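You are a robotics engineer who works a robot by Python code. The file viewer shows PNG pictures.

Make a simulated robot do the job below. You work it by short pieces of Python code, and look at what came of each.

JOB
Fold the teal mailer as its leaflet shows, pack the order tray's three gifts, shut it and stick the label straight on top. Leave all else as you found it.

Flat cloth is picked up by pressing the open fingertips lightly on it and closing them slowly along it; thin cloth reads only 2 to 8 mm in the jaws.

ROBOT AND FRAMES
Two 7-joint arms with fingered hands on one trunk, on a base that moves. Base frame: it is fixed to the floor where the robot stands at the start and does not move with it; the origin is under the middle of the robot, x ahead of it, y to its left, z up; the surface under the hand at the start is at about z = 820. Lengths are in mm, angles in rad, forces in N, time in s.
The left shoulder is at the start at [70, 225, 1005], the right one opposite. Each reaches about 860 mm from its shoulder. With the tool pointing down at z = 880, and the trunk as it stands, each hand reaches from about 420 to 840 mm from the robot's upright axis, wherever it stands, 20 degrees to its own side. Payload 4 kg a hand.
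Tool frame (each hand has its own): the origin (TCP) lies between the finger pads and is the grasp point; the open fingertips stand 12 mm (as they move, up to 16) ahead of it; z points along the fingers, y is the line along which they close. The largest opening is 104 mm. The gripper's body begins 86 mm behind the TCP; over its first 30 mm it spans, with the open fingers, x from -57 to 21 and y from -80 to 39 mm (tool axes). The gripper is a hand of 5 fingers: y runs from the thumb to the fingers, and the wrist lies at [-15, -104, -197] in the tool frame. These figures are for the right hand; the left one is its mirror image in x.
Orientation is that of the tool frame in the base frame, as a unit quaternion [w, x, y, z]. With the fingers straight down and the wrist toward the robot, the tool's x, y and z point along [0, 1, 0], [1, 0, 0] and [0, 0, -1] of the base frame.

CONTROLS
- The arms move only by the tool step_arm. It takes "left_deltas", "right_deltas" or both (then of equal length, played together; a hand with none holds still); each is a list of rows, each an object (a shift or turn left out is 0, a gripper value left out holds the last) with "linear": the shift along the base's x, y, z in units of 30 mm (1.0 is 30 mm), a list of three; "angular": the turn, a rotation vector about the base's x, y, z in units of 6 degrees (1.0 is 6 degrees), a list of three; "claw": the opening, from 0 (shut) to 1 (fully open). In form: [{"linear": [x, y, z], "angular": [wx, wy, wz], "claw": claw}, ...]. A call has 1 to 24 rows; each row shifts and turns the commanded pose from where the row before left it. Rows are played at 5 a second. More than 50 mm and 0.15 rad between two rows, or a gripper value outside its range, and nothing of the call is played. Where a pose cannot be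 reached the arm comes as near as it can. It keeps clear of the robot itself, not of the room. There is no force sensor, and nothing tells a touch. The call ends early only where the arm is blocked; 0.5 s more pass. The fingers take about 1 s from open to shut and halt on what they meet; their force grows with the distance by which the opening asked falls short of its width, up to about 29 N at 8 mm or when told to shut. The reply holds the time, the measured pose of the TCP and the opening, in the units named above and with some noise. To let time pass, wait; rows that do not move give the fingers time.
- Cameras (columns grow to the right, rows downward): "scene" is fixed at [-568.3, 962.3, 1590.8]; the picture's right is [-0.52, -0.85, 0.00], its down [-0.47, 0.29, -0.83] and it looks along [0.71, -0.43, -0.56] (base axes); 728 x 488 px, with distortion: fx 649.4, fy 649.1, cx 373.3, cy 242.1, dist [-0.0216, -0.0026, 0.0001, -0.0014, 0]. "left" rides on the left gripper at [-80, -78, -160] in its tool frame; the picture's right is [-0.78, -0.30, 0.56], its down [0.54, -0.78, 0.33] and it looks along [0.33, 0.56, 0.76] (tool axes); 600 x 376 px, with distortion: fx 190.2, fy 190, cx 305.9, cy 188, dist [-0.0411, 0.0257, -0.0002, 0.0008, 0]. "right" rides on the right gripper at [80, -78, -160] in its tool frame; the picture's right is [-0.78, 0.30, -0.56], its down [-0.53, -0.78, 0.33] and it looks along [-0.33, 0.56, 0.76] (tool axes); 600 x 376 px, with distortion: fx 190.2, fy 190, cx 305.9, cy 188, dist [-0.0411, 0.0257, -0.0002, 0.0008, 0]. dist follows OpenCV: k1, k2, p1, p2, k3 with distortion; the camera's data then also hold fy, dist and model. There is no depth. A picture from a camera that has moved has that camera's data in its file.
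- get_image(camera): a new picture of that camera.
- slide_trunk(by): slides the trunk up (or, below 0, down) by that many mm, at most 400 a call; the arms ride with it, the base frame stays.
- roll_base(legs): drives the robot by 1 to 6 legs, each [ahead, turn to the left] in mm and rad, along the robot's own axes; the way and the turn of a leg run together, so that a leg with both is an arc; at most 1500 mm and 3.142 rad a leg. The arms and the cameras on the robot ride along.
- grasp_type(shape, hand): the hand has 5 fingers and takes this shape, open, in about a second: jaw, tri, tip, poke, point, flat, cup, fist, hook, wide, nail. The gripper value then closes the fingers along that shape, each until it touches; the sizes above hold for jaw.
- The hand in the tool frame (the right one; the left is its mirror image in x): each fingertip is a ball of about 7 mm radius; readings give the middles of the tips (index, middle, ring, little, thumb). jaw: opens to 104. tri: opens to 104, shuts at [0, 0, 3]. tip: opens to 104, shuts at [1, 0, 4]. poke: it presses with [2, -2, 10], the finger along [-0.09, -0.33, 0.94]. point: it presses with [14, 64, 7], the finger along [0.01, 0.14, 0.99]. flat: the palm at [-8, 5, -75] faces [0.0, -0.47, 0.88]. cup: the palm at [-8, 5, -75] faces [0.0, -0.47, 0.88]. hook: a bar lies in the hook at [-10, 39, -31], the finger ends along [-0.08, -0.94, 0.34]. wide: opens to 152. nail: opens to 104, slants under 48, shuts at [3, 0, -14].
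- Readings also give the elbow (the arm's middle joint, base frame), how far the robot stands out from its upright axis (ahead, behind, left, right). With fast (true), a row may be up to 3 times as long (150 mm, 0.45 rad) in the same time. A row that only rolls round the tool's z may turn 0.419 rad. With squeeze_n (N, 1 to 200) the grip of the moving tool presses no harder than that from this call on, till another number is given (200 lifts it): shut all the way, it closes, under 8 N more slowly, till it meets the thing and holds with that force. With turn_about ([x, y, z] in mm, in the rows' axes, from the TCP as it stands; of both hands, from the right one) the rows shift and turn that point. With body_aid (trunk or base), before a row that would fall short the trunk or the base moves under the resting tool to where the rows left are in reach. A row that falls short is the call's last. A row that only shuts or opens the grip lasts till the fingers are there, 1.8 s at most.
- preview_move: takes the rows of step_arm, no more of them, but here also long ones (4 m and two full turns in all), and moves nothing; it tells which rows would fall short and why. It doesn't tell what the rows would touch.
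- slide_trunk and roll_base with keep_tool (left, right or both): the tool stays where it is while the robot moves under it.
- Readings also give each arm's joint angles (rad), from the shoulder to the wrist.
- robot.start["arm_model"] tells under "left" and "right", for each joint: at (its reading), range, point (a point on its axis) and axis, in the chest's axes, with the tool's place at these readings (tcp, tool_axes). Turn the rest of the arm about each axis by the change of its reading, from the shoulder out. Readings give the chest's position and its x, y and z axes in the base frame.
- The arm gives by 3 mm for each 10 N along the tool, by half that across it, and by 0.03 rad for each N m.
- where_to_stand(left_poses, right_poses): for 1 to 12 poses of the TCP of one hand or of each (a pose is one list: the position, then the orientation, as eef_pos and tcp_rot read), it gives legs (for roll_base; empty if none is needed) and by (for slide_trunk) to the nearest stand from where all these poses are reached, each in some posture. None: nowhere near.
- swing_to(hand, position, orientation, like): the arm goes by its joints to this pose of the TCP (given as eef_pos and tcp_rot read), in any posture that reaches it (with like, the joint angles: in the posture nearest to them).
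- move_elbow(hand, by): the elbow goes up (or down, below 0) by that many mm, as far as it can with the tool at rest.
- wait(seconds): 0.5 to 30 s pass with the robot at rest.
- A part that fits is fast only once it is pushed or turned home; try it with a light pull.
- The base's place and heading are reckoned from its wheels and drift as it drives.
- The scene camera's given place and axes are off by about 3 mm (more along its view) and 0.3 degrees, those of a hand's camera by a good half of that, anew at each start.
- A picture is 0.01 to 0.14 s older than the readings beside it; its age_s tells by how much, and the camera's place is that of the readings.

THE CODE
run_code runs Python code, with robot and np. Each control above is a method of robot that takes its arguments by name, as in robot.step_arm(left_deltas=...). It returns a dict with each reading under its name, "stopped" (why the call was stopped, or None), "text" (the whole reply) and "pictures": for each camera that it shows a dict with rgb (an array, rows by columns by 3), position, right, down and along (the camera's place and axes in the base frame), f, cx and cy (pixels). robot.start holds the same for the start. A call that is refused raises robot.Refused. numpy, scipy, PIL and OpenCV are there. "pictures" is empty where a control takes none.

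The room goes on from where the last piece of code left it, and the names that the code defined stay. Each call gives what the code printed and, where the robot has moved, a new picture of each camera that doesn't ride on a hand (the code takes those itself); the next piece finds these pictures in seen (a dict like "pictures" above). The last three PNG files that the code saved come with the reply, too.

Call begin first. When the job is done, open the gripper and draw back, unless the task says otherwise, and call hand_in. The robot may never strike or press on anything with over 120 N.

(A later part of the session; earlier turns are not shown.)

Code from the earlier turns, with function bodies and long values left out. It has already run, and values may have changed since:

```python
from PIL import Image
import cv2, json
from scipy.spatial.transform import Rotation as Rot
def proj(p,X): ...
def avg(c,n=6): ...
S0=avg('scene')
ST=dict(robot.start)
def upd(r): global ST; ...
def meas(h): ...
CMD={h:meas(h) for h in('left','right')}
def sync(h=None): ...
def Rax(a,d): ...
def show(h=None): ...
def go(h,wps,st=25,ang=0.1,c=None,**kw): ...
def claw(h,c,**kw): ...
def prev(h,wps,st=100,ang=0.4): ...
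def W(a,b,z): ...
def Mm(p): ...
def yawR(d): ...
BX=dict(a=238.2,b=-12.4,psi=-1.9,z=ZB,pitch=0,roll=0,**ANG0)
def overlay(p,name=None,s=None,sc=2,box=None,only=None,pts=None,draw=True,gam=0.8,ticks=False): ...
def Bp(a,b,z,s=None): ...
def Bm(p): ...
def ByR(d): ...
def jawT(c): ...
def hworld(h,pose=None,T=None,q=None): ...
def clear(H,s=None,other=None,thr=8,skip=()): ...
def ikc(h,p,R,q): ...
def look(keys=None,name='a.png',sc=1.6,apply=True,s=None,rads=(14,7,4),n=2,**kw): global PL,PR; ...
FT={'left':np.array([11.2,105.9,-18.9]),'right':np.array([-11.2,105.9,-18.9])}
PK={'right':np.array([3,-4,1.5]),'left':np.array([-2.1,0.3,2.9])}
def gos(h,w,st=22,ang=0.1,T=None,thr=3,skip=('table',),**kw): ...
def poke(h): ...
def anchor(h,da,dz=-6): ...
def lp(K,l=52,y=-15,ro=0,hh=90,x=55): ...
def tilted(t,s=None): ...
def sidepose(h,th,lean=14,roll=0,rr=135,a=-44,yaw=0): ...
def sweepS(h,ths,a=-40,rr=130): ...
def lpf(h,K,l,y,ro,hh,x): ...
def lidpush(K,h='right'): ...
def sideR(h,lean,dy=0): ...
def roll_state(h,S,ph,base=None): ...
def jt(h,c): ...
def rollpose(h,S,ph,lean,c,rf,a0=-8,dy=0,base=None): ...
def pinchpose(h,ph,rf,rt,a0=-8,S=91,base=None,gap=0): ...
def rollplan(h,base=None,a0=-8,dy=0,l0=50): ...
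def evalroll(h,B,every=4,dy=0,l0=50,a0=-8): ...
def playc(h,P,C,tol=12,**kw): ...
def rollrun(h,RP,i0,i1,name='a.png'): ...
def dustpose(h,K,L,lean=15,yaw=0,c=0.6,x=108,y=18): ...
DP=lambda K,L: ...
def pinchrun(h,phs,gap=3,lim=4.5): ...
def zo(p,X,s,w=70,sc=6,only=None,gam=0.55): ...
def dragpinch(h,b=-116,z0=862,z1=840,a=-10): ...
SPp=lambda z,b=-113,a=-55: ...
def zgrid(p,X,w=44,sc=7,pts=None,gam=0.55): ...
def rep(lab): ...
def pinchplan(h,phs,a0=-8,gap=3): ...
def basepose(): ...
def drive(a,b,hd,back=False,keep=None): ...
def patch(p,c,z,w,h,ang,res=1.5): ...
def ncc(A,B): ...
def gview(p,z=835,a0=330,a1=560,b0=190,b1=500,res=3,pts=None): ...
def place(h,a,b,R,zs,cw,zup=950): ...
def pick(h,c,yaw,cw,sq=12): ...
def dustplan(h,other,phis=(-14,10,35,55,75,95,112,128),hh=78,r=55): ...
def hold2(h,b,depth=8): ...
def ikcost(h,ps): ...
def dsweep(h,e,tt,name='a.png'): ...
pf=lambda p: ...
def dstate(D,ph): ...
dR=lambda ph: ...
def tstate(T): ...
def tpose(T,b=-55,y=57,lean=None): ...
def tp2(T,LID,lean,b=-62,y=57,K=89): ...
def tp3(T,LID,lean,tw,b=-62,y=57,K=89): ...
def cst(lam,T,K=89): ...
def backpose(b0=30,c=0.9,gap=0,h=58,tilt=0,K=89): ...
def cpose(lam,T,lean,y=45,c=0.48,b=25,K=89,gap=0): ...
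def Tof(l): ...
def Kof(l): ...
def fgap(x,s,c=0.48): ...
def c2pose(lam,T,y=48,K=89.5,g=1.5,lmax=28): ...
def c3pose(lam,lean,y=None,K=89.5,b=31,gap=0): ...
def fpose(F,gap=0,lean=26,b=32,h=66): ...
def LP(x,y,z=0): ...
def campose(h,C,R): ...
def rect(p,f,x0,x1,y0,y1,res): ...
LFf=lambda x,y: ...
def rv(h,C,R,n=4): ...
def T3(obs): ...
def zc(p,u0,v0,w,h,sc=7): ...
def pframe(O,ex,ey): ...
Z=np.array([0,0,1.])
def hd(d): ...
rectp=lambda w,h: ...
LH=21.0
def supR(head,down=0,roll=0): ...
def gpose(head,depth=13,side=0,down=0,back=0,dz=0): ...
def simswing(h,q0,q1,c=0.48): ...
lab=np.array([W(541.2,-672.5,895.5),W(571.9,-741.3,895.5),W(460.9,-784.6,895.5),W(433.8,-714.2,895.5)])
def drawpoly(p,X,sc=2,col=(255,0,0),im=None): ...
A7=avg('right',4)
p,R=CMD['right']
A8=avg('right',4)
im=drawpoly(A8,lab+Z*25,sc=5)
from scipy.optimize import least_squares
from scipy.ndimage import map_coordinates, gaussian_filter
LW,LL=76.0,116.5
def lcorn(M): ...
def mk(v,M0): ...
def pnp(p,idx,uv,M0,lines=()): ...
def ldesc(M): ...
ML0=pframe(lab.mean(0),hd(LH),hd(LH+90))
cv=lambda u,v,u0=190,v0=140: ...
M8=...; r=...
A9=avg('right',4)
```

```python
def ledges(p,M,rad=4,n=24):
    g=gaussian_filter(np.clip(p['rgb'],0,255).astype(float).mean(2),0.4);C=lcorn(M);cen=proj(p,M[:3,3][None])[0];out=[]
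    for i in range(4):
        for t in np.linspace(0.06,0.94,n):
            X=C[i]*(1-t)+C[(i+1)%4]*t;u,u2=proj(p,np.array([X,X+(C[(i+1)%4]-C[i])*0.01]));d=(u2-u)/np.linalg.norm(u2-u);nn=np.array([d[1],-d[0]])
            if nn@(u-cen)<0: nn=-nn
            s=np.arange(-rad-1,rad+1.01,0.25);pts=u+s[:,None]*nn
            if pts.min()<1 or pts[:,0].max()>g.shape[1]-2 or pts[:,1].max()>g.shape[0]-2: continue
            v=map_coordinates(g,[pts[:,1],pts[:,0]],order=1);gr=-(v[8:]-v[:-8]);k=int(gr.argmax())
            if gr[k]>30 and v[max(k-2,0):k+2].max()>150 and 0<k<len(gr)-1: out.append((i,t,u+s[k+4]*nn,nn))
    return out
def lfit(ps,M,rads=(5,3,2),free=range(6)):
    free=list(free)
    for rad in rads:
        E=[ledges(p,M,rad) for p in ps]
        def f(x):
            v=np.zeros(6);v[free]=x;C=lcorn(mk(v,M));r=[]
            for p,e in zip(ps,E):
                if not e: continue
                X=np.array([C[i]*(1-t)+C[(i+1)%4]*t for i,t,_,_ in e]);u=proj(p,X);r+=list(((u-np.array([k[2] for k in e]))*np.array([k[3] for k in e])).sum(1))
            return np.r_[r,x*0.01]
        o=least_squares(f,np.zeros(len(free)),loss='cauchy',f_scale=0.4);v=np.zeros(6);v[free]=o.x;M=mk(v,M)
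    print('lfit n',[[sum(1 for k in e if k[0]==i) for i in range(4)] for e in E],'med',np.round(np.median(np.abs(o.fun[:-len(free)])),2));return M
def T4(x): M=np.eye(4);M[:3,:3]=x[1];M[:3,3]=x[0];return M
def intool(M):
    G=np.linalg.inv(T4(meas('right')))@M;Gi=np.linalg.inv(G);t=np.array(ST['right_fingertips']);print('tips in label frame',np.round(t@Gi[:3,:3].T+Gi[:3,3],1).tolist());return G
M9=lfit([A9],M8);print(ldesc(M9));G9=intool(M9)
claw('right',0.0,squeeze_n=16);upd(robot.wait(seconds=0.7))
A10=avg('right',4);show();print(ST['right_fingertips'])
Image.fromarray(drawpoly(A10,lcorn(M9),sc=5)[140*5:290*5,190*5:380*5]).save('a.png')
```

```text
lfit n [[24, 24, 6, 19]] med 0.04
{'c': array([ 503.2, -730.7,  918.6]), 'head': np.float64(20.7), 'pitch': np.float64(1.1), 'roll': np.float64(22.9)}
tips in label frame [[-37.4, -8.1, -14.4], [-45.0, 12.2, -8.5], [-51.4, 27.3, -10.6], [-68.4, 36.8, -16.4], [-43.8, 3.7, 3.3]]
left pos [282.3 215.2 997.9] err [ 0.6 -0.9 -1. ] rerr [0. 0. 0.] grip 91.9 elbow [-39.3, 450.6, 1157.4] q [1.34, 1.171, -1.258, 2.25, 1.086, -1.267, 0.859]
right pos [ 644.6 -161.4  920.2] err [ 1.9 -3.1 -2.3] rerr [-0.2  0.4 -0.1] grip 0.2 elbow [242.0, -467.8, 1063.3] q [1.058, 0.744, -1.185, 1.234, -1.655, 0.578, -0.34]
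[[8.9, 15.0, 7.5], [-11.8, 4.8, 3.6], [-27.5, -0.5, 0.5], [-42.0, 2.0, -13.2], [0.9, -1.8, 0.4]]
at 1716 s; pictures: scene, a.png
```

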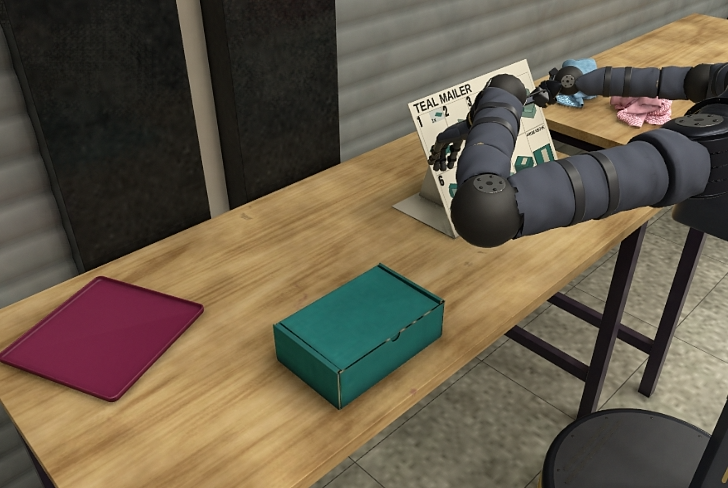

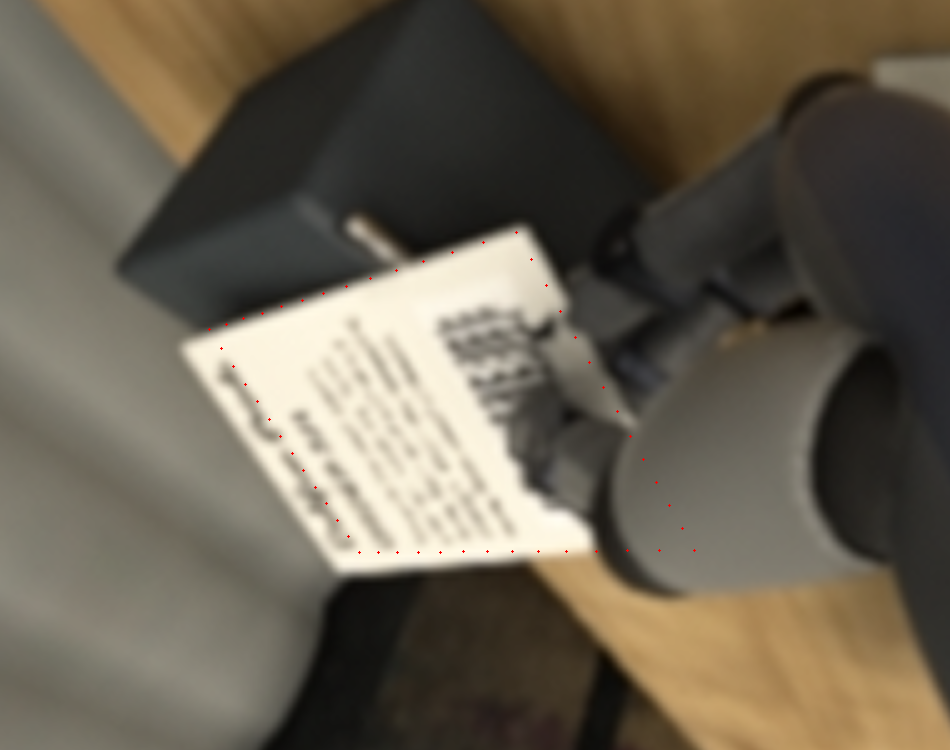

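```python
claw('right',0.0,squeeze_n=7);upd(robot.wait(seconds=1.5))
A10=avg('right',4);show();print(ST['right_fingertips'])
M10=lfit([A10],M9,rads=(7,4,2));print(ldesc(M10));G=intool(M10)
Image.fromarray(drawpoly(A10,lcorn(M10),sc=5)[140*5:290*5,190*5:380*5]).save('a.png')
```

```text
ERR {'right': np.float64(6.107686336144333)}
left pos [282.7 214.8 997.9] err [ 1.  -1.3 -1. ] rerr [0. 0. 0.] grip 91.9 elbow [-39.3, 450.6, 1157.4] q [1.34, 1.171, -1.258, 2.25, 1.086, -1.267, 0.859]
right pos [ 645.  -162.6  918.9] err [ 2.3 -4.3 -3.6] rerr [-0.3  0.4 -0.2] grip 0.2 elbow [242.0, -467.8, 1063.3] q [1.058, 0.745, -1.185, 1.234, -1.656, 0.576, -0.34]
Traceback (most recent call last):
  File "code258", line 1, in <module>
    claw('right',0.0,squeeze_n=7);upd(robot.wait(seconds=1.5))
    ~~~~^^^^^^^^^^^^^^^^^^^^^^^^^
Stop
at 1717 s; pictures: scene
```

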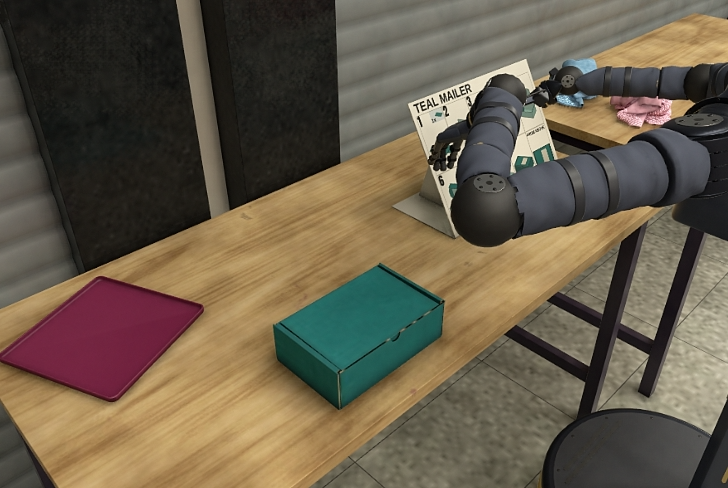

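```python
print(ST['chest position'],ST['chest axes'])
upd(robot.wait(seconds=2));print(ST['chest position'],ST['chest axes']);show()
SC=avg('scene',3)
def shift(a,b,u,v,r=12):
    A=np.float32(np.asarray(a['rgb'] if isinstance(a,dict) else a).mean(2));B=np.float32(b['rgb'].mean(2))
    m=cv2.matchTemplate(B[v-r-8:v+r+8,u-r-8:u+r+8],A[v-r:v+r,u-r:u+r],cv2.TM_CCOEFF_NORMED);k=np.unravel_index(m.argmax(),m.shape);return (k[1]-8,k[0]-8,round(float(m.max()),2))
print([shift(S0,SC,*uv) for uv in [(425,108),(455,95),(410,205),(520,68)]])
print(clear(hworld('right',meas('right'),jawT(0.0)),None,None,thr=40))
A10=avg('right',4);print(ST['right_fingertips'])
M10=lfit([A10],M9,rads=(7,4,2));print(ldesc(M10));G=intool(M10)
Image.fromarray(drawpoly(A10,lcorn(M10),sc=2)).save('a.png')
PL=avg('left',2);Image.fromarray(cv2.resize(PL['rgb'].astype(np.uint8),None,fx=1.6,fy=1.6,interpolation=cv2.INTER_CUBIC)).save('b.png')
```

```text
[-135.6, -103.0, 1183.9] [[0.9777, 0.21, -0.002], [-0.21, 0.9777, 0.0011], [0.0022, -0.0007, 1.0]]
[-135.9, -102.8, 1183.6] [[0.9776, 0.2103, -0.0015], [-0.2103, 0.9776, 0.0008], [0.0017, -0.0005, 1.0]]
left pos [282.1 215.  998.1] err [ 0.4 -1.1 -0.8] rerr [0. 0. 0.] grip 91.9 elbow [-39.3, 450.6, 1157.4] q [1.34, 1.171, -1.258, 2.25, 1.084, -1.267, 0.859]
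right pos [ 643.6 -161.6  920.3] err [ 0.9 -3.3 -2.2] rerr [-0.3  0.4 -0.1] grip 0.2 elbow [242.0, -467.8, 1063.3] q [1.058, 0.747, -1.185, 1.236, -1.656, 0.578, -0.339]
[(np.int64(0), np.int64(0), 1.0), (np.int64(0), np.int64(0), 0.99), (np.int64(0), np.int64(0), 0.99), (np.int64(-1), np.int64(-4), 0.7)]
{'It-blockF': -8, 'It-blockT': -8, 'Im-blockT': -8, 'Im-blockF': -7, 'Mt-blockT': -5, 'Mm-blockF': -4, 'Mt-blockF': -4, 'Mm-blockT': -4, 'Rt-blockF': 2, 'Rt-blockT': 2, 'Rm-blockF': 3, 'Rm-blockT': 3, 'Tt-blockT': 6, 'Tt-blockF': 7, 'wrist-leaflet': 8, 'palm-leaflet': 9, 'Ip-blockF': 11, 'Ip-blockT': 12, 'Mp-blockF': 15, 'Lt-blockF': 15, 'Mp-blockT': 15, 'Lt-blockT': 15, 'Lm-blockF': 21, 'Lm-blockT': 21, 'Rp-blockF': 22, 'Rp-blockT': 22, 'Tm-blockF': 23, 'Tm-blockT': 23, 'Lp-blockF': 38, 'Lp-blockT': 38}
[[6.7, 16.6, 6.5], [-11.0, 4.8, 4.0], [-28.1, -1.0, 0.2], [-42.0, 2.0, -13.2], [1.0, -3.0, 1.8]]
lfit n [[14, 24, 7, 21]] med 0.23
{'c': array([ 514.5, -721.4,  916. ]), 'head': np.float64(18.7), 'pitch': np.float64(5.8), 'roll': np.float64(35.3)}
tips in label frame [[-54.0, -13.6, 1.3], [-60.0, 6.9, 2.0], [-67.7, 23.3, -1.5], [-84.7, 30.5, -8.0], [-57.9, 1.5, 15.3]]
at 1719 s; pictures: scene, a.png, b.png
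```

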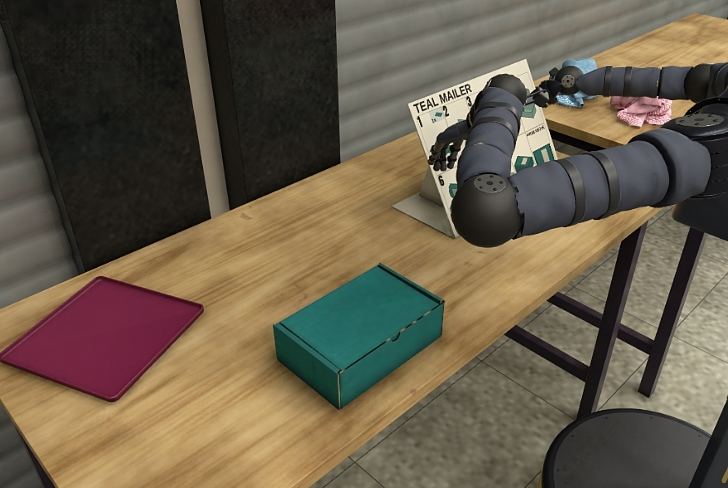

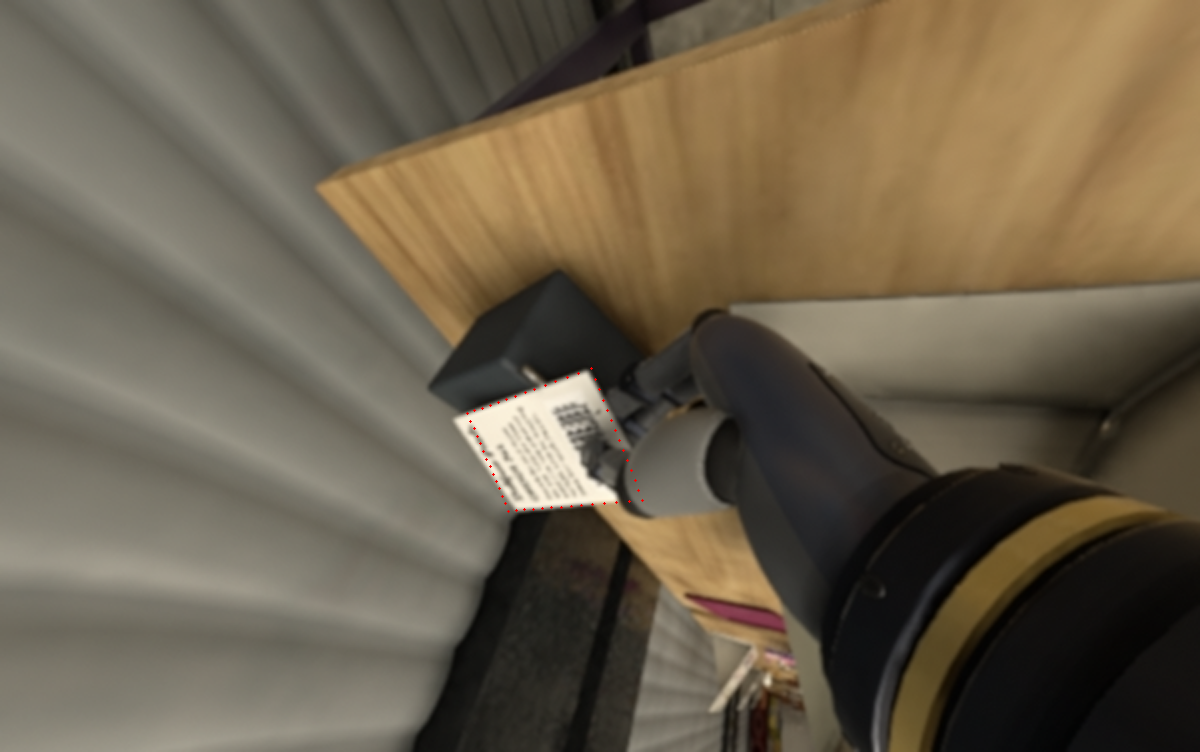

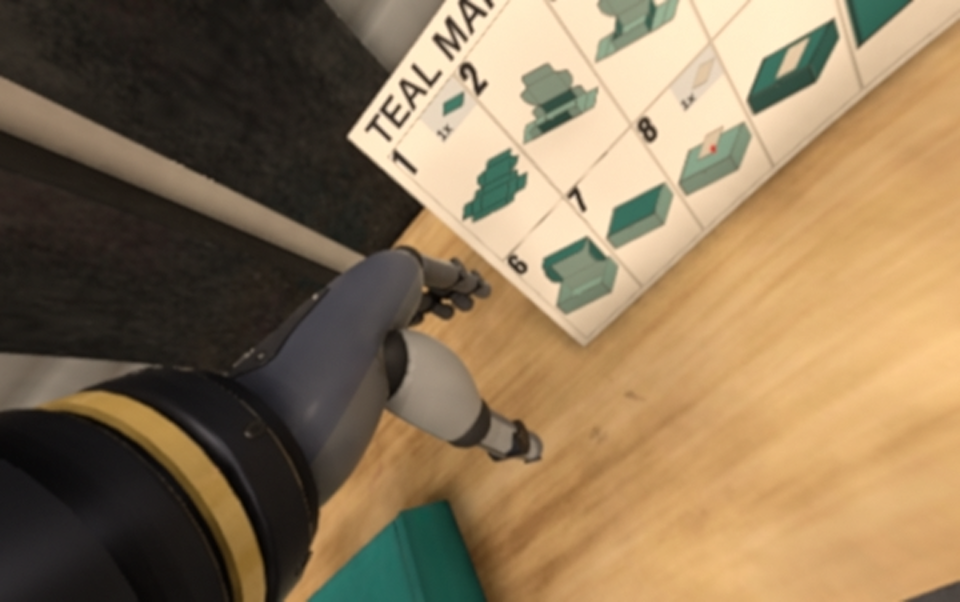

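```python
sync()
p,R=CMD['right']
w=[(p+Z*25,R),(p+Z*40-hd(38)*120,R),(W(270,-890,985),R),(W(200,-880,1010),R)]
print(prev('right',w)['text'][:30])
gos('right',w,st=12,T=jawT(0.05),thr=-15,tol=12)
A11=avg('right',4);show();print(ST['right_fingertips'])
Image.fromarray(cv2.resize(A11['rgb'].astype(np.uint8),None,fx=5,fy=5,interpolation=cv2.INTER_CUBIC)[140*5:290*5,190*5:380*5]).save('a.png')
x=(W(60,-180,1080),yawR(35)@Rax([1,0,0],35))
print(prev('left',[x])['text'][:30])
```

```text
every row is in reach
right fingertips at the last pose, as now bent (base frame): [[429.0, -344.0, 997.0], [414.0, -334.0, 1008.0], [399.0, -326.0, 1013.0], [379.0, -326.0, 1011.0], [421.0, -345.0, 1016.0]]
every row is in reach
right fi
left pos [280.9 215.7 998.9] err [-1.2  0.7  0.8] rerr [-0.1 -0.2 -0. ] grip 91.9 elbow [-36.5, 448.5, 1157.3] q [1.347, 1.171, -1.255, 2.248, 1.094, -1.274, 0.855]
right pos [ 418.4 -344.6 1014.7] err [-1.9  3.4  4.7] rerr [ 0.1 -0.3 -0.1] grip 0.2 elbow [20.7, -633.6, 1214.7] q [0.822, 1.754, -1.122, 2.119, -1.138, 0.386, -0.579]
[[7.1, 8.4, 6.2], [-11.3, 3.5, 2.9], [-26.5, -0.5, -0.4], [-42.0, 2.0, -13.2], [1.1, -4.7, 1.9]]
every row is in reach
left fingertips at the last pose, as now bent (base frame): [[161.0, 331.0, 1047.0], [148.0, 342.0, 1048.0], [138.0, 355.0, 1049.0], [133.0, 371.0, 1065.0], [98.0, 270.0, 1110.0]]
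every row is in reach
left fin
at 1726 s; pictures: scene, a.png
```

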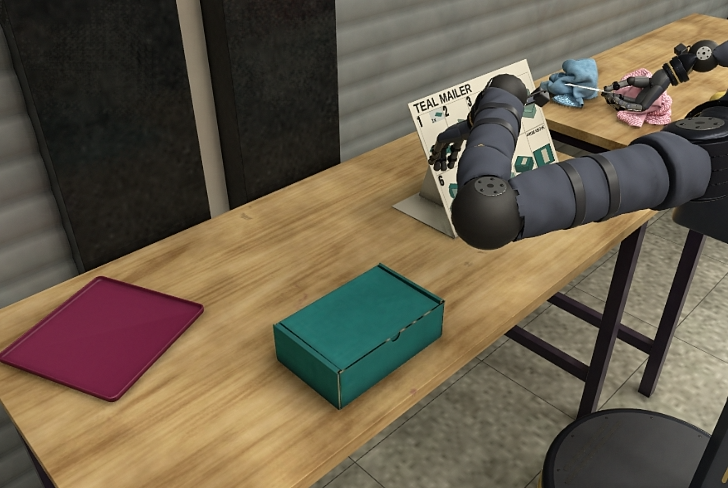

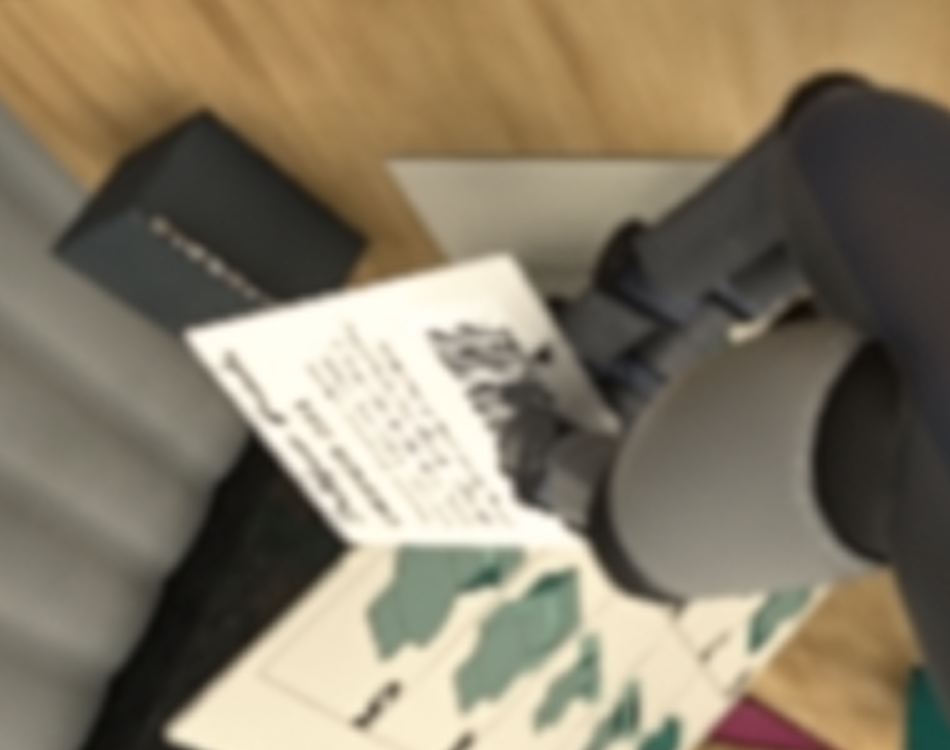

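```python
r=upd(robot.roll_base(legs=[[-140,0]]));upd(robot.wait(seconds=1.5));sync();print(r['stopped'],basepose())
p,R=CMD['right']
w=[(W(100,-720,1010),supR(25))]
print(prev('right',w)['text'][:30])
gos('right',w,st=12,T=jawT(0.05),thr=20,tol=12)
show();print(ST['right_fingertips'])
drive(-430,130,0)
show();print(ST['right_fingertips'])
PR=avg('right',3);PL=avg('left',3)
Image.fromarray(np.vstack([overlay(PL,sc=1.6),overlay(PR,sc=1.6)])).save('a.png')
```

```text
None (-427, -511, np.float64(-0.7))
every row is in reach
right fingertips at the last pose, as now bent (base frame): [[296.0, -216.0, 1004.0], [284.0, -203.0, 1008.0], [271.0, -193.0, 1012.0], [251.0, -189.0, 1010.0], [290.0, -214.0, 1017.0]]
every row is in reach
right fi
left pos [148.1 186.  999.5] err [0. 0. 0.] rerr [0. 0. 0.] grip 91.9 elbow [-170.8, 424.4, 1152.9] q [1.347, 1.169, -1.255, 2.248, 1.094, -1.274, 0.857]
right pos [ 287.5 -212.9 1012.5] err [0.2 1.2 2.5] rerr [-0.3  0.  -0.1] grip 0.2 elbow [11.2, -611.4, 1091.9] q [0.785, 1.199, -0.946, 2.347, -2.445, 0.934, 0.782]
[[5.3, 7.8, 5.0], [-11.1, 3.6, 2.9], [-26.7, -0.5, -0.1], [-42.0, 2.0, -13.2], [1.1, -4.7, 1.9]]
None (-437, 125, np.float64(1.1))
left pos [-12.7 818.8 999.7] err [0. 0. 0.] rerr [0. 0. 0.] grip 91.9 elbow [-340.3, 1044.8, 1157.7] q [1.344, 1.171, -1.253, 2.248, 1.094, -1.274, 0.855]
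right pos [ 138.3  421.5 1012.1] err [0. 0. 0.] rerr [0. 0. 0.] grip 0.2 elbow [-126.6, 17.9, 1093.0] q [0.78, 1.201, -0.942, 2.349, -2.445, 0.93, 0.78]
[[6.2, 7.6, 4.5], [-10.9, 4.0, 2.9], [-28.1, -0.7, -0.9], [-42.0, 2.0, -13.2], [1.1, -4.7, 1.9]]
at 1745 s; pictures: scene, a.png
```

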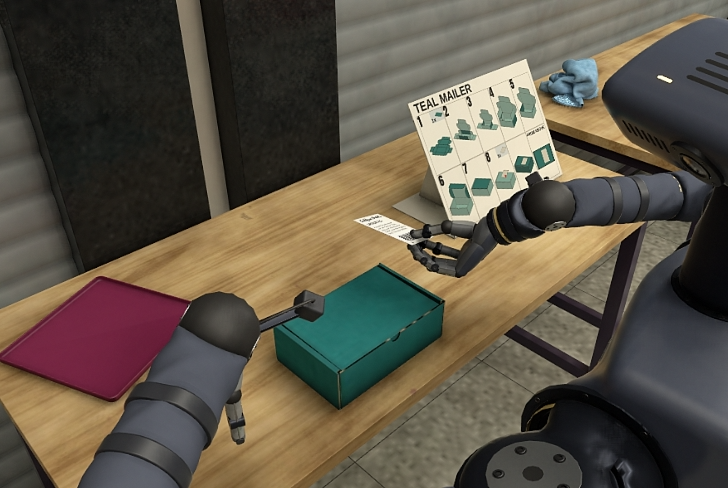

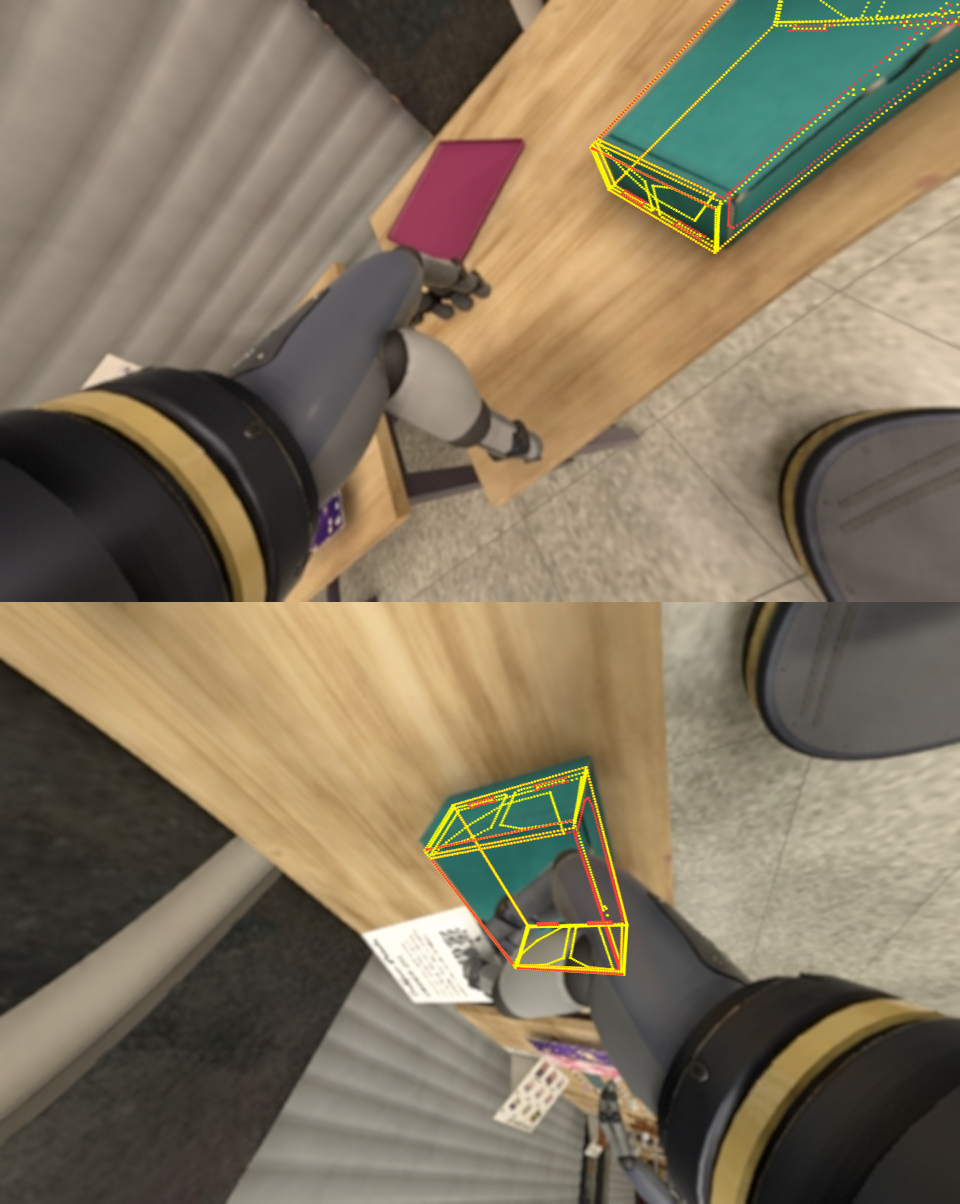

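```python
poke('left')
x=(W(150,190,1000),yawR(-45))
print(prev('left',[x])['text'][:30]); gos('left',[x],T=PK,thr=20)
s=look(['a','b','psi'],'a.png',apply=False,s=dict(BX,a=BX['a']-10,b=BX['b']-10),rads=(14,7,4),n=3)
print(PK,FT); show()
```

```text
tip [-2.7 -1.6  3.3] [ -5.8  -3.3 -41.2]
every row is in reach
left fingertips at the last pose, as now bent (base frame): [[132.0, 682.0, 996.0], [136.0, 694.0, 1046.0], [142.0, 709.0, 1054.0], [147.0, 720.0, 1061.0], [129.0, 681.0, 1040.0]]
every row is in reach
left fin
Traceback (most recent call last):
  File "code262", line 3, in <module>
    print(prev('left',[x])['text'][:30]); gos('left',[x],T=PK,thr=20)
                                          ~~~^^^^^^^^^^^^^^^^^^^^^^^^
  File "code84", line 14, in gos
    safe(h,path(h,w,st,ang),T,thr,skip=skip);kw.setdefault('tol',9);return go(h,w,st=st,ang=ang,**kw)
    ~~~~^^^^^^^^^^^^^^^^^^^^^^^^^^^^^^^^^^^^
  File "code84", line 10, in safe
    q,e=ikc(h,p[0],p[1],q);c=clear(hworld(h,p,T,q),s,o,thr=thr,skip=skip)
                                   ~~~~~~^^^^^^^^^
TypeError: float() argument must be a string or a real number, not 'dict'
at 1750 s; pictures: scene
```

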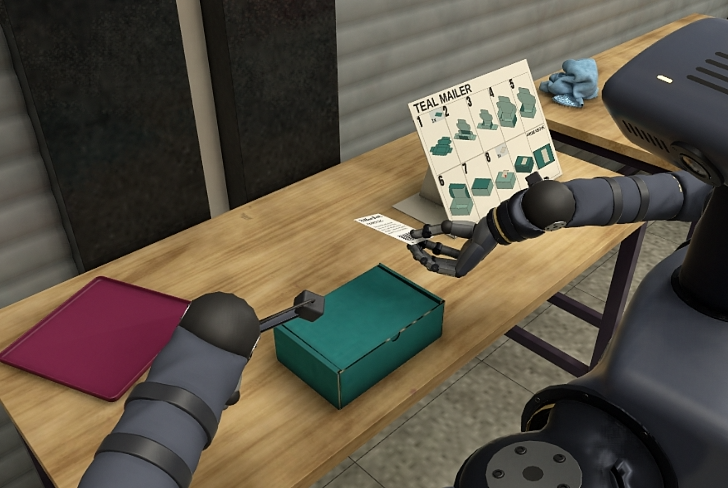

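```python
print(PK,FT)
gos('left',[x],T=None,thr=20)
s=look(['a','b','psi'],'a.png',apply=False,s=dict(BX,a=BX['a']-10,b=BX['b']-10),rads=(14,7,4),n=3)
show()
```

```text
{'right': array([ 2.5, -0.1,  3.6]), 'left': array([-2.7, -1.6,  3.3])} {'left': array([ 11.2, 105.9, -18.9]), 'right': array([-11.2, 105.9, -18.9])}
fit {'a': (122.3, 0.1), 'b': (36.2, 0.2), 'psi': (-0.5, 0.1)} n [406, 162] med 1.21
left pos [134.3 683.3 999.5] err [-0.2 -1.1 -0.5] rerr [-0.  -0.2 -0. ] grip 0.2 elbow [-176.1, 952.7, 1139.0] q [1.393, 0.592, -1.281, 1.655, 1.286, -1.14, 0.243]
right pos [ 138.5  421.3 1011.9] err [ 0.2 -0.2 -0.2] rerr [-0.  -0.1  0.1] grip 0.2 elbow [-129.8, 15.3, 1094.8] q [0.773, 1.199, -0.944, 2.347, -2.456, 0.925, 0.784]
at 1753 s; pictures: scene, a.png
```

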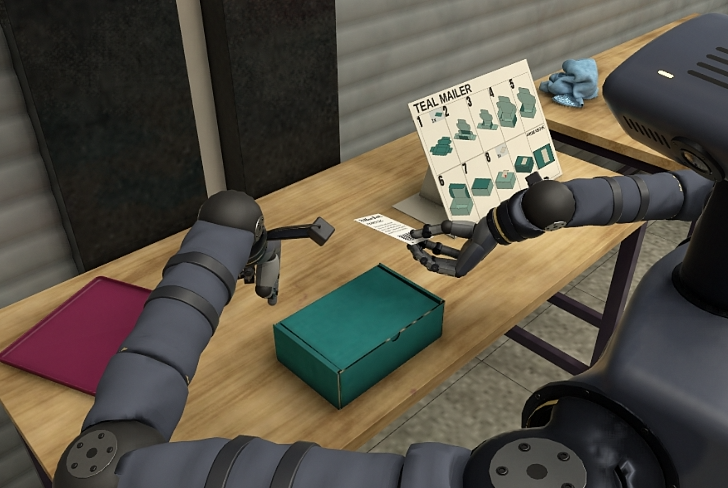

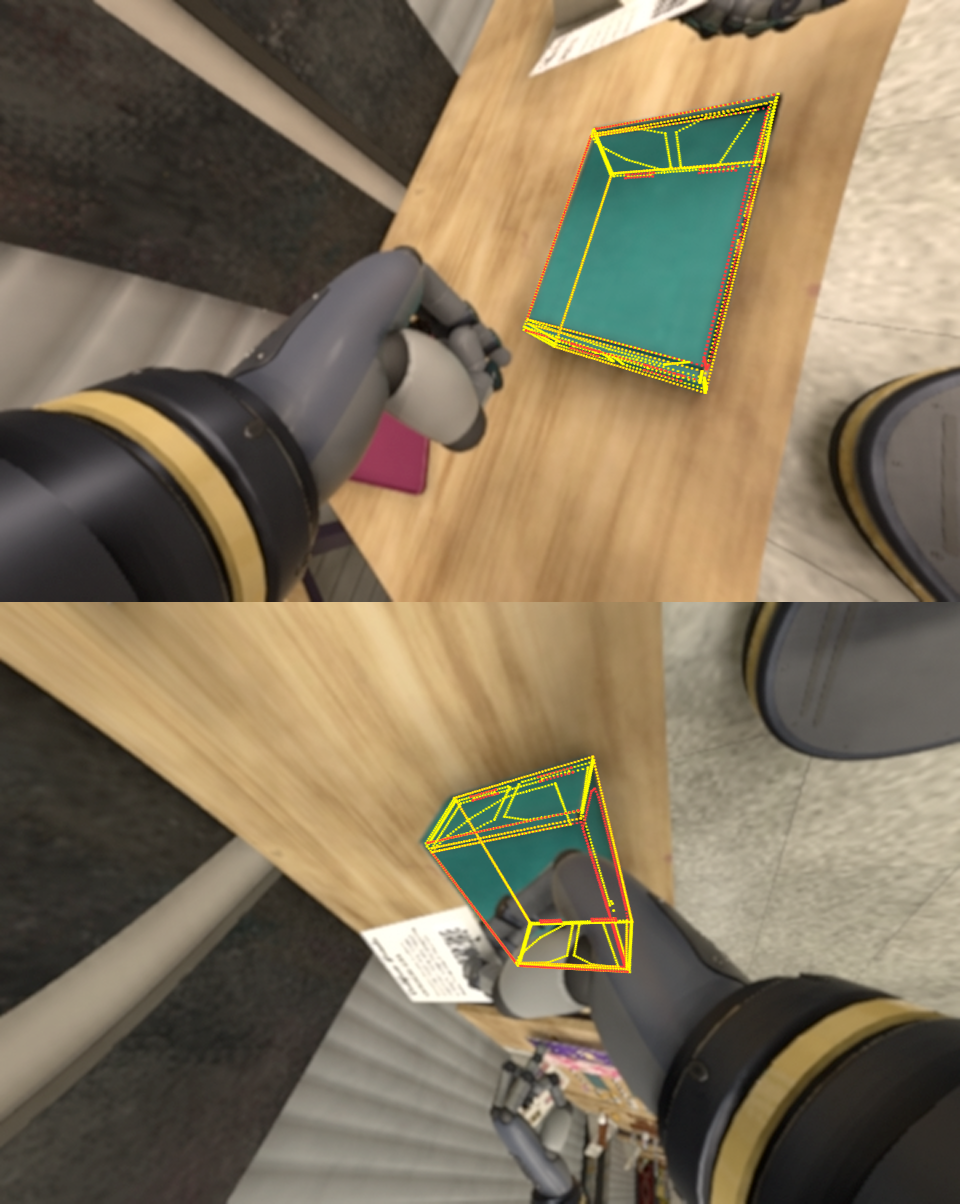

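```python
def tealness(p):
    im=np.clip(p['rgb'],0,255).astype(float);return gaussian_filter((im[...,1]-im[...,0])/(im.sum(2)/3+25),0.4)
def boxedges(s,top=899.3):
    A,B=77.3,122.3
    c=lambda a,b,z:Bp(a,b,z,s)
    V={(i,j,k):c(i*A,j*B,top if k>0 else 820.7) for i in(-1,1) for j in(-1,1) for k in(-1,1)}
    return V
def sil(p,s):
    V=boxedges(s);cen=np.mean(list(V.values()),0);ax=[Bp(1,0,0,s)-Bp(0,0,0,s),Bp(0,1,0,s)-Bp(0,0,0,s),Z];C=np.array(p['position'])
    out=[]
    for k0,X0 in V.items():
        for d in range(3):
            if k0[d]<0:
                k1=tuple(1 if i==d else k0[i] for i in range(3));o=[i for i in range(3) if i!=d]
                vis=[(ax[i]*k0[i])@(C-X0)>0 for i in o]
                if vis[0]!=vis[1]: out.append((k0,k1))
    return out
def bfit(ps,s,rads=(8,4,2.5),keys=('a','b','psi')):
    s=dict(s)
    for rad in rads:
        E=[]
        for p in ps:
            g=tealness(p);V=boxedges(s);cen=proj(p,np.mean(list(V.values()),0)[None])[0];e=[]
            for k0,k1 in sil(p,s):
                for t in np.linspace(0.08,0.92,22):
                    X=V[k0]*(1-t)+V[k1]*t;u,u2=proj(p,np.array([X,X+(V[k1]-V[k0])*0.01]));d=(u2-u)/np.linalg.norm(u2-u);nn=np.array([d[1],-d[0]])
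                    if nn@(u-cen)<0: nn=-nn
                    ss=np.arange(-rad-2,rad+2.01,0.25);pts=u+ss[:,None]*nn
                    if pts.min()<1 or pts[:,0].max()>g.shape[1]-2 or pts[:,1].max()>g.shape[0]-2: continue
                    v=map_coordinates(g,[pts[:,1],pts[:,0]],order=1)
                    if v[:3].mean()<0.2 or v[-3:].mean()>-0.12: continue
                    im=np.clip(p['rgb'],0,255).astype(float);r_=map_coordinates(im[...,0],[pts[:,1],pts[:,0]],order=1);gr=r_[8:]-r_[:-8];k=int(gr.argmax())
                    if 0<k<len(gr)-1: e.append((k0,k1,t,u+ss[k+4]*nn,nn))
            E.append(e)
        def f(x):
            V=boxedges(dict(s,**dict(zip(keys,x))));r=[]
            for p,e in zip(ps,E):
                if e: r+=list(((proj(p,np.array([V[a]*(1-t)+V[b]*t for a,b,t,_,_ in e]))-np.array([k[3] for k in e]))*np.array([k[4] for k in e])).sum(1))
            return np.array(r)
        o=least_squares(f,[s[k] for k in keys],loss='cauchy',f_scale=0.6);s.update(zip(keys,map(float,o.x)))
    print('bfit',{k:round(s[k],2) for k in keys},[len(e) for e in E],'med',np.round(np.median(np.abs(o.fun)),2),'mean',np.round(o.fun.mean(),2));return s
sL=bfit([PL],s);sR=bfit([PR],s);SC=avg('scene',3);sS=bfit([SC],BX);sB=bfit([PL,PR],s)
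Image.fromarray(zc(PR,215,180,130,90,8)).save('a.png')
```

```text
bfit {'a': 122.49, 'b': 35.22, 'psi': -1.17} [115] med 0.49 mean 0.66
bfit {'a': 127.62, 'b': 34.67, 'psi': -1.7} [62] med 0.26 mean -0.04
bfit {'a': 133.17, 'b': 54.37, 'psi': 0.52} [131] med 0.25 mean 0.12
bfit {'a': 122.79, 'b': 35.11, 'psi': -1.18} [117, 62] med 0.62 mean 0.26
at 1753 s; pictures: a.png
```

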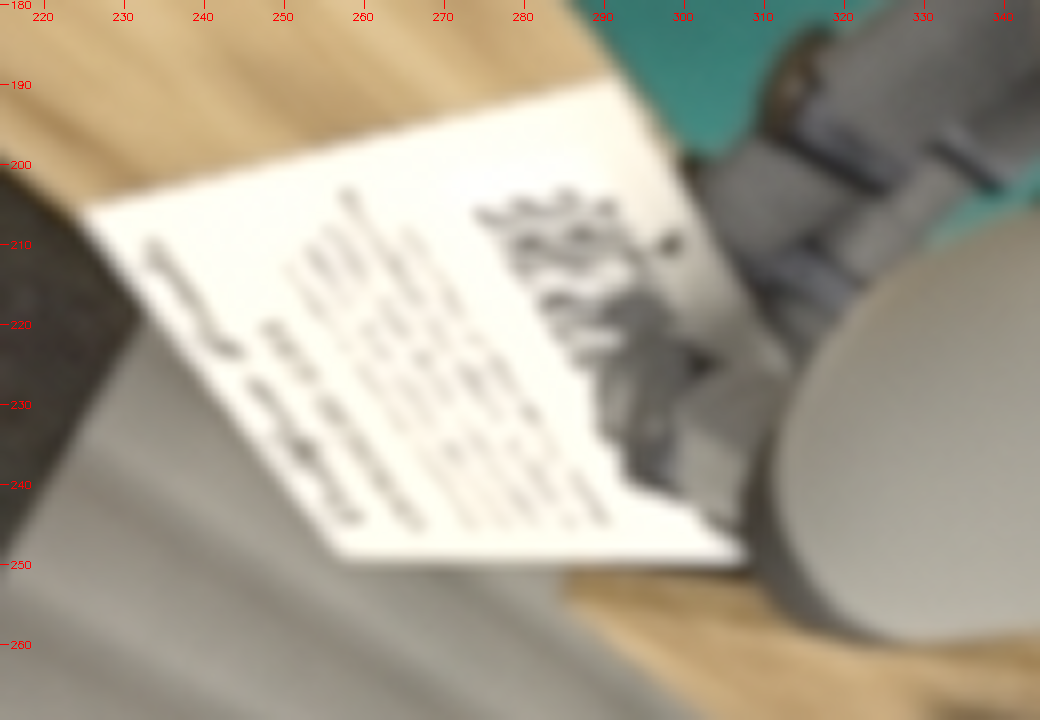

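```python
BX.update(a=123.0,b=35.2,psi=-1.0,F=90,K=89.7,LID=91.3,T=88)
Tr=T4(meas('right'))
M,r=pnp(PR,[0,1,2],np.array([[257,249.7],[224.2,205.6],[291.3,189]]),Tr@G9,[(0,3,(306,250)),(2,3,(312,222))]);print(ldesc(M),r)
M=lfit([PR],M,rads=(1.5,1.2));print(ldesc(M));G=intool(M)
M2=lfit([PR,PL],M,rads=(4,2,1.5));print(ldesc(M2));G2=intool(M2)
Image.fromarray(np.vstack([drawpoly(PL,lcorn(M),sc=4)[0:300,1200:2200],drawpoly(PR,lcorn(M),sc=4)[700:1100,700:1700]])).save('a.png')
ZL=899.2
ea=lambda:Bp(1,0,0)-Bp(0,0,0);eb=lambda:Bp(0,1,0)-Bp(0,0,0)
def ltarget(tilt,gap=0,da=0,db=0,dy=0,roll=0):
    # label frame with its far edge `gap` above the lid, at its final place
    Rz=Rax([0,0,1],dy);ex=Rz@ea();ey=Rz@eb();far=Bp(-0.5+da,-20.4+db,ZL+gap)+ex*LL/2
    e=ex*np.cos(np.radians(tilt))-Z*np.sin(np.radians(tilt));Mx=pframe(far-e*LL/2,e,ey)
    Mx[:3,:3]=Mx[:3,:3]@Rax([1,0,0],roll);return Mx
def hpose(Mx,G): H=Mx@np.linalg.inv(G);return (H[:3,3],H[:3,:3])
Tt=np.array(ST['right_fingertips']);q0=np.array(ST['right_joint angles'])
for tilt in [12,15,18,22,26]:
    x=hpose(ltarget(tilt),G);q,e=ikc('right',x[0],x[1],q0)
    print(tilt,np.round(Bm(x[0])),np.round(q,2),round(e,1),list(clear(hworld('right',x,Tt,q),None,None,thr=20).items())[:7])
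```

```text
{'c': array([ 139.1,  -64.5, 1017.8]), 'head': np.float64(9.1), 'pitch': np.float64(2.2), 'roll': np.float64(18.4)} [ 0.18 -0.37 -0.14  0.37  0.37 -0.37 -0.15 -0.48]
lfit n [[24, 24, 6, 19]] med 0.17
{'c': array([ 140.2,  -63.5, 1017.3]), 'head': np.float64(8.7), 'pitch': np.float64(2.2), 'roll': np.float64(18.2)}
tips in label frame [[-38.9, -4.2, -12.0], [-45.6, 11.0, -11.7], [-53.3, 27.4, -10.7], [-70.3, 35.4, -16.6], [-42.5, 2.6, 0.1]]
lfit n [[24, 24, 6, 19], [0, 0, 0, 4]] med 0.23
{'c': array([ 141.8,  -62.2, 1016.4]), 'head': np.float64(8.6), 'pitch': np.float64(2.5), 'roll': np.float64(18.5)}
tips in label frame [[-40.6, -5.0, -10.5], [-47.3, 10.2, -10.3], [-55.0, 26.6, -9.3], [-72.1, 34.5, -15.3], [-44.2, 1.9, 1.6]]
12 [-44. -19. 916.] [ 1.04  0.69 -1.4   2.21 -2.61  1.57  1.02] 0.0 [('Mm-F', -10), ('Mp-F', -10), ('Mm-LID', -10), ('Ip-LID', -10), ('Im-LID', -10), ('Ip-T', -10), ('Im-T', -10)]
15 [-43. -19. 922.] [ 1.09  0.69 -1.39  2.19 -2.51  1.58  1.01] 0.0 [('Mm-F', -7), ('Mp-F', -7), ('Mm-LID', -5), ('Mm-T', -5), ('Ip-F', -4), ('Im-F', -4), ('Ip-LID', -4)]
18 [-42. -19. 927.] [ 1.13  0.69 -1.38  2.17 -2.41  1.58  1.  ] 0.0 [('Mm-F', 0), ('Mp-F', 0), ('Mm-LID', 2), ('Mp-LID', 2), ('Mm-T', 2), ('Mp-T', 2), ('Ip-F', 3)]
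22 [-40. -19. 934.] [ 1.18  0.68 -1.37  2.14 -2.29  1.59  0.97] 0.0 [('Mm-F', 9), ('Mp-F', 9), ('Mm-LID', 10), ('Mp-LID', 10), ('Mm-T', 10), ('Mp-T', 10), ('Ip-F', 12)]
26 [-37. -19. 940.] [ 1.23  0.68 -1.36  2.09 -2.17  1.59  0.95] 0.0 [('Mm-F', 18), ('Mp-F', 18), ('Mm-LID', 19), ('Im-LID', 19), ('Mp-LID', 19), ('It-LID', 19), ('Mm-T', 19)]
at 1753 s; pictures: a.png
```

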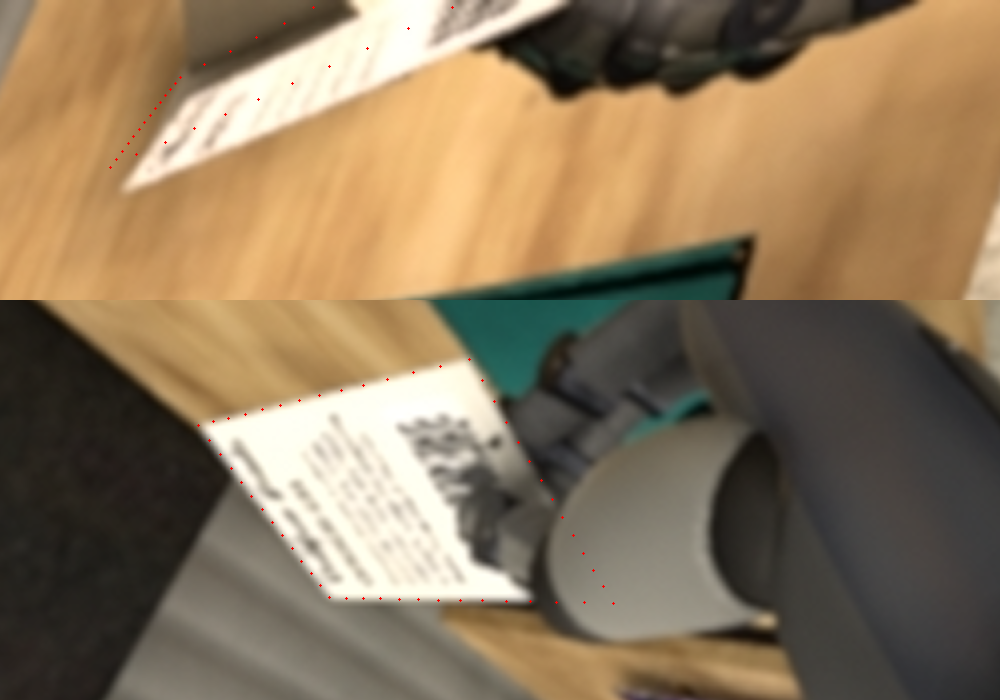

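```python
x=hpose(ltarget(22,gap=35),G2)
w=[(x[0]+Z*45,x[1]),x]
print(prev('right',w)['text'][:30])
gos('right',w,st=10,ang=0.05,T=Tt,thr=15)
xl=(Bp(70,110,985),ByR(-75))
print(prev('left',[xl])['text'][:30]); gos('left',[xl],thr=25)
upd(robot.wait(seconds=1))
PL=avg('left',4);PR=avg('right',4);show();print(ST['right_fingertips'])
M=T4(meas('right'))@G2
Image.fromarray(np.vstack([drawpoly(PL,lcorn(M),sc=1.6),drawpoly(PR,lcorn(M),sc=1.6)])).save('a.png')
```

```text
every row is in reach
right fingertips at the last pose, as now bent (base frame): [[110.0, 494.0, 962.0], [100.0, 509.0, 964.0], [90.0, 523.0, 967.0], [71.0, 527.0, 969.0], [109.0, 502.0, 974.0]]
every row is in reach
right fi
every row is in reach
left fingertips at the last pose, as now bent (base frame): [[185.0, 649.0, 981.0], [195.0, 657.0, 1031.0], [208.0, 667.0, 1039.0], [217.0, 674.0, 1046.0], [182.0, 649.0, 1025.0]]
every row is in reach
left fin
left pos [188.6 649.3 984.3] err [ 0.1 -0.1 -0.7] rerr [-0.1  0.2  0. ] grip 0.2 elbow [-123.8, 878.6, 1126.6] q [1.381, 0.312, -1.199, 1.115, 1.641, -1.232, -0.634]
right pos [105.6 499.4 971. ] err [-1.2 -0.6  0.3] rerr [ 0.1 -0.3  0.2] grip 0.2 elbow [-12.5, 162.1, 1074.3] q [1.148, 0.66, -1.206, 2.168, -2.236, 1.724, 0.913]
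[[6.1, 7.0, 4.7], [-10.9, 4.0, 2.9], [-27.8, -1.8, 0.0], [-42.0, 2.0, -13.2], [1.1, -4.7, 1.9]]
at 1759 s; pictures: scene, a.png
```

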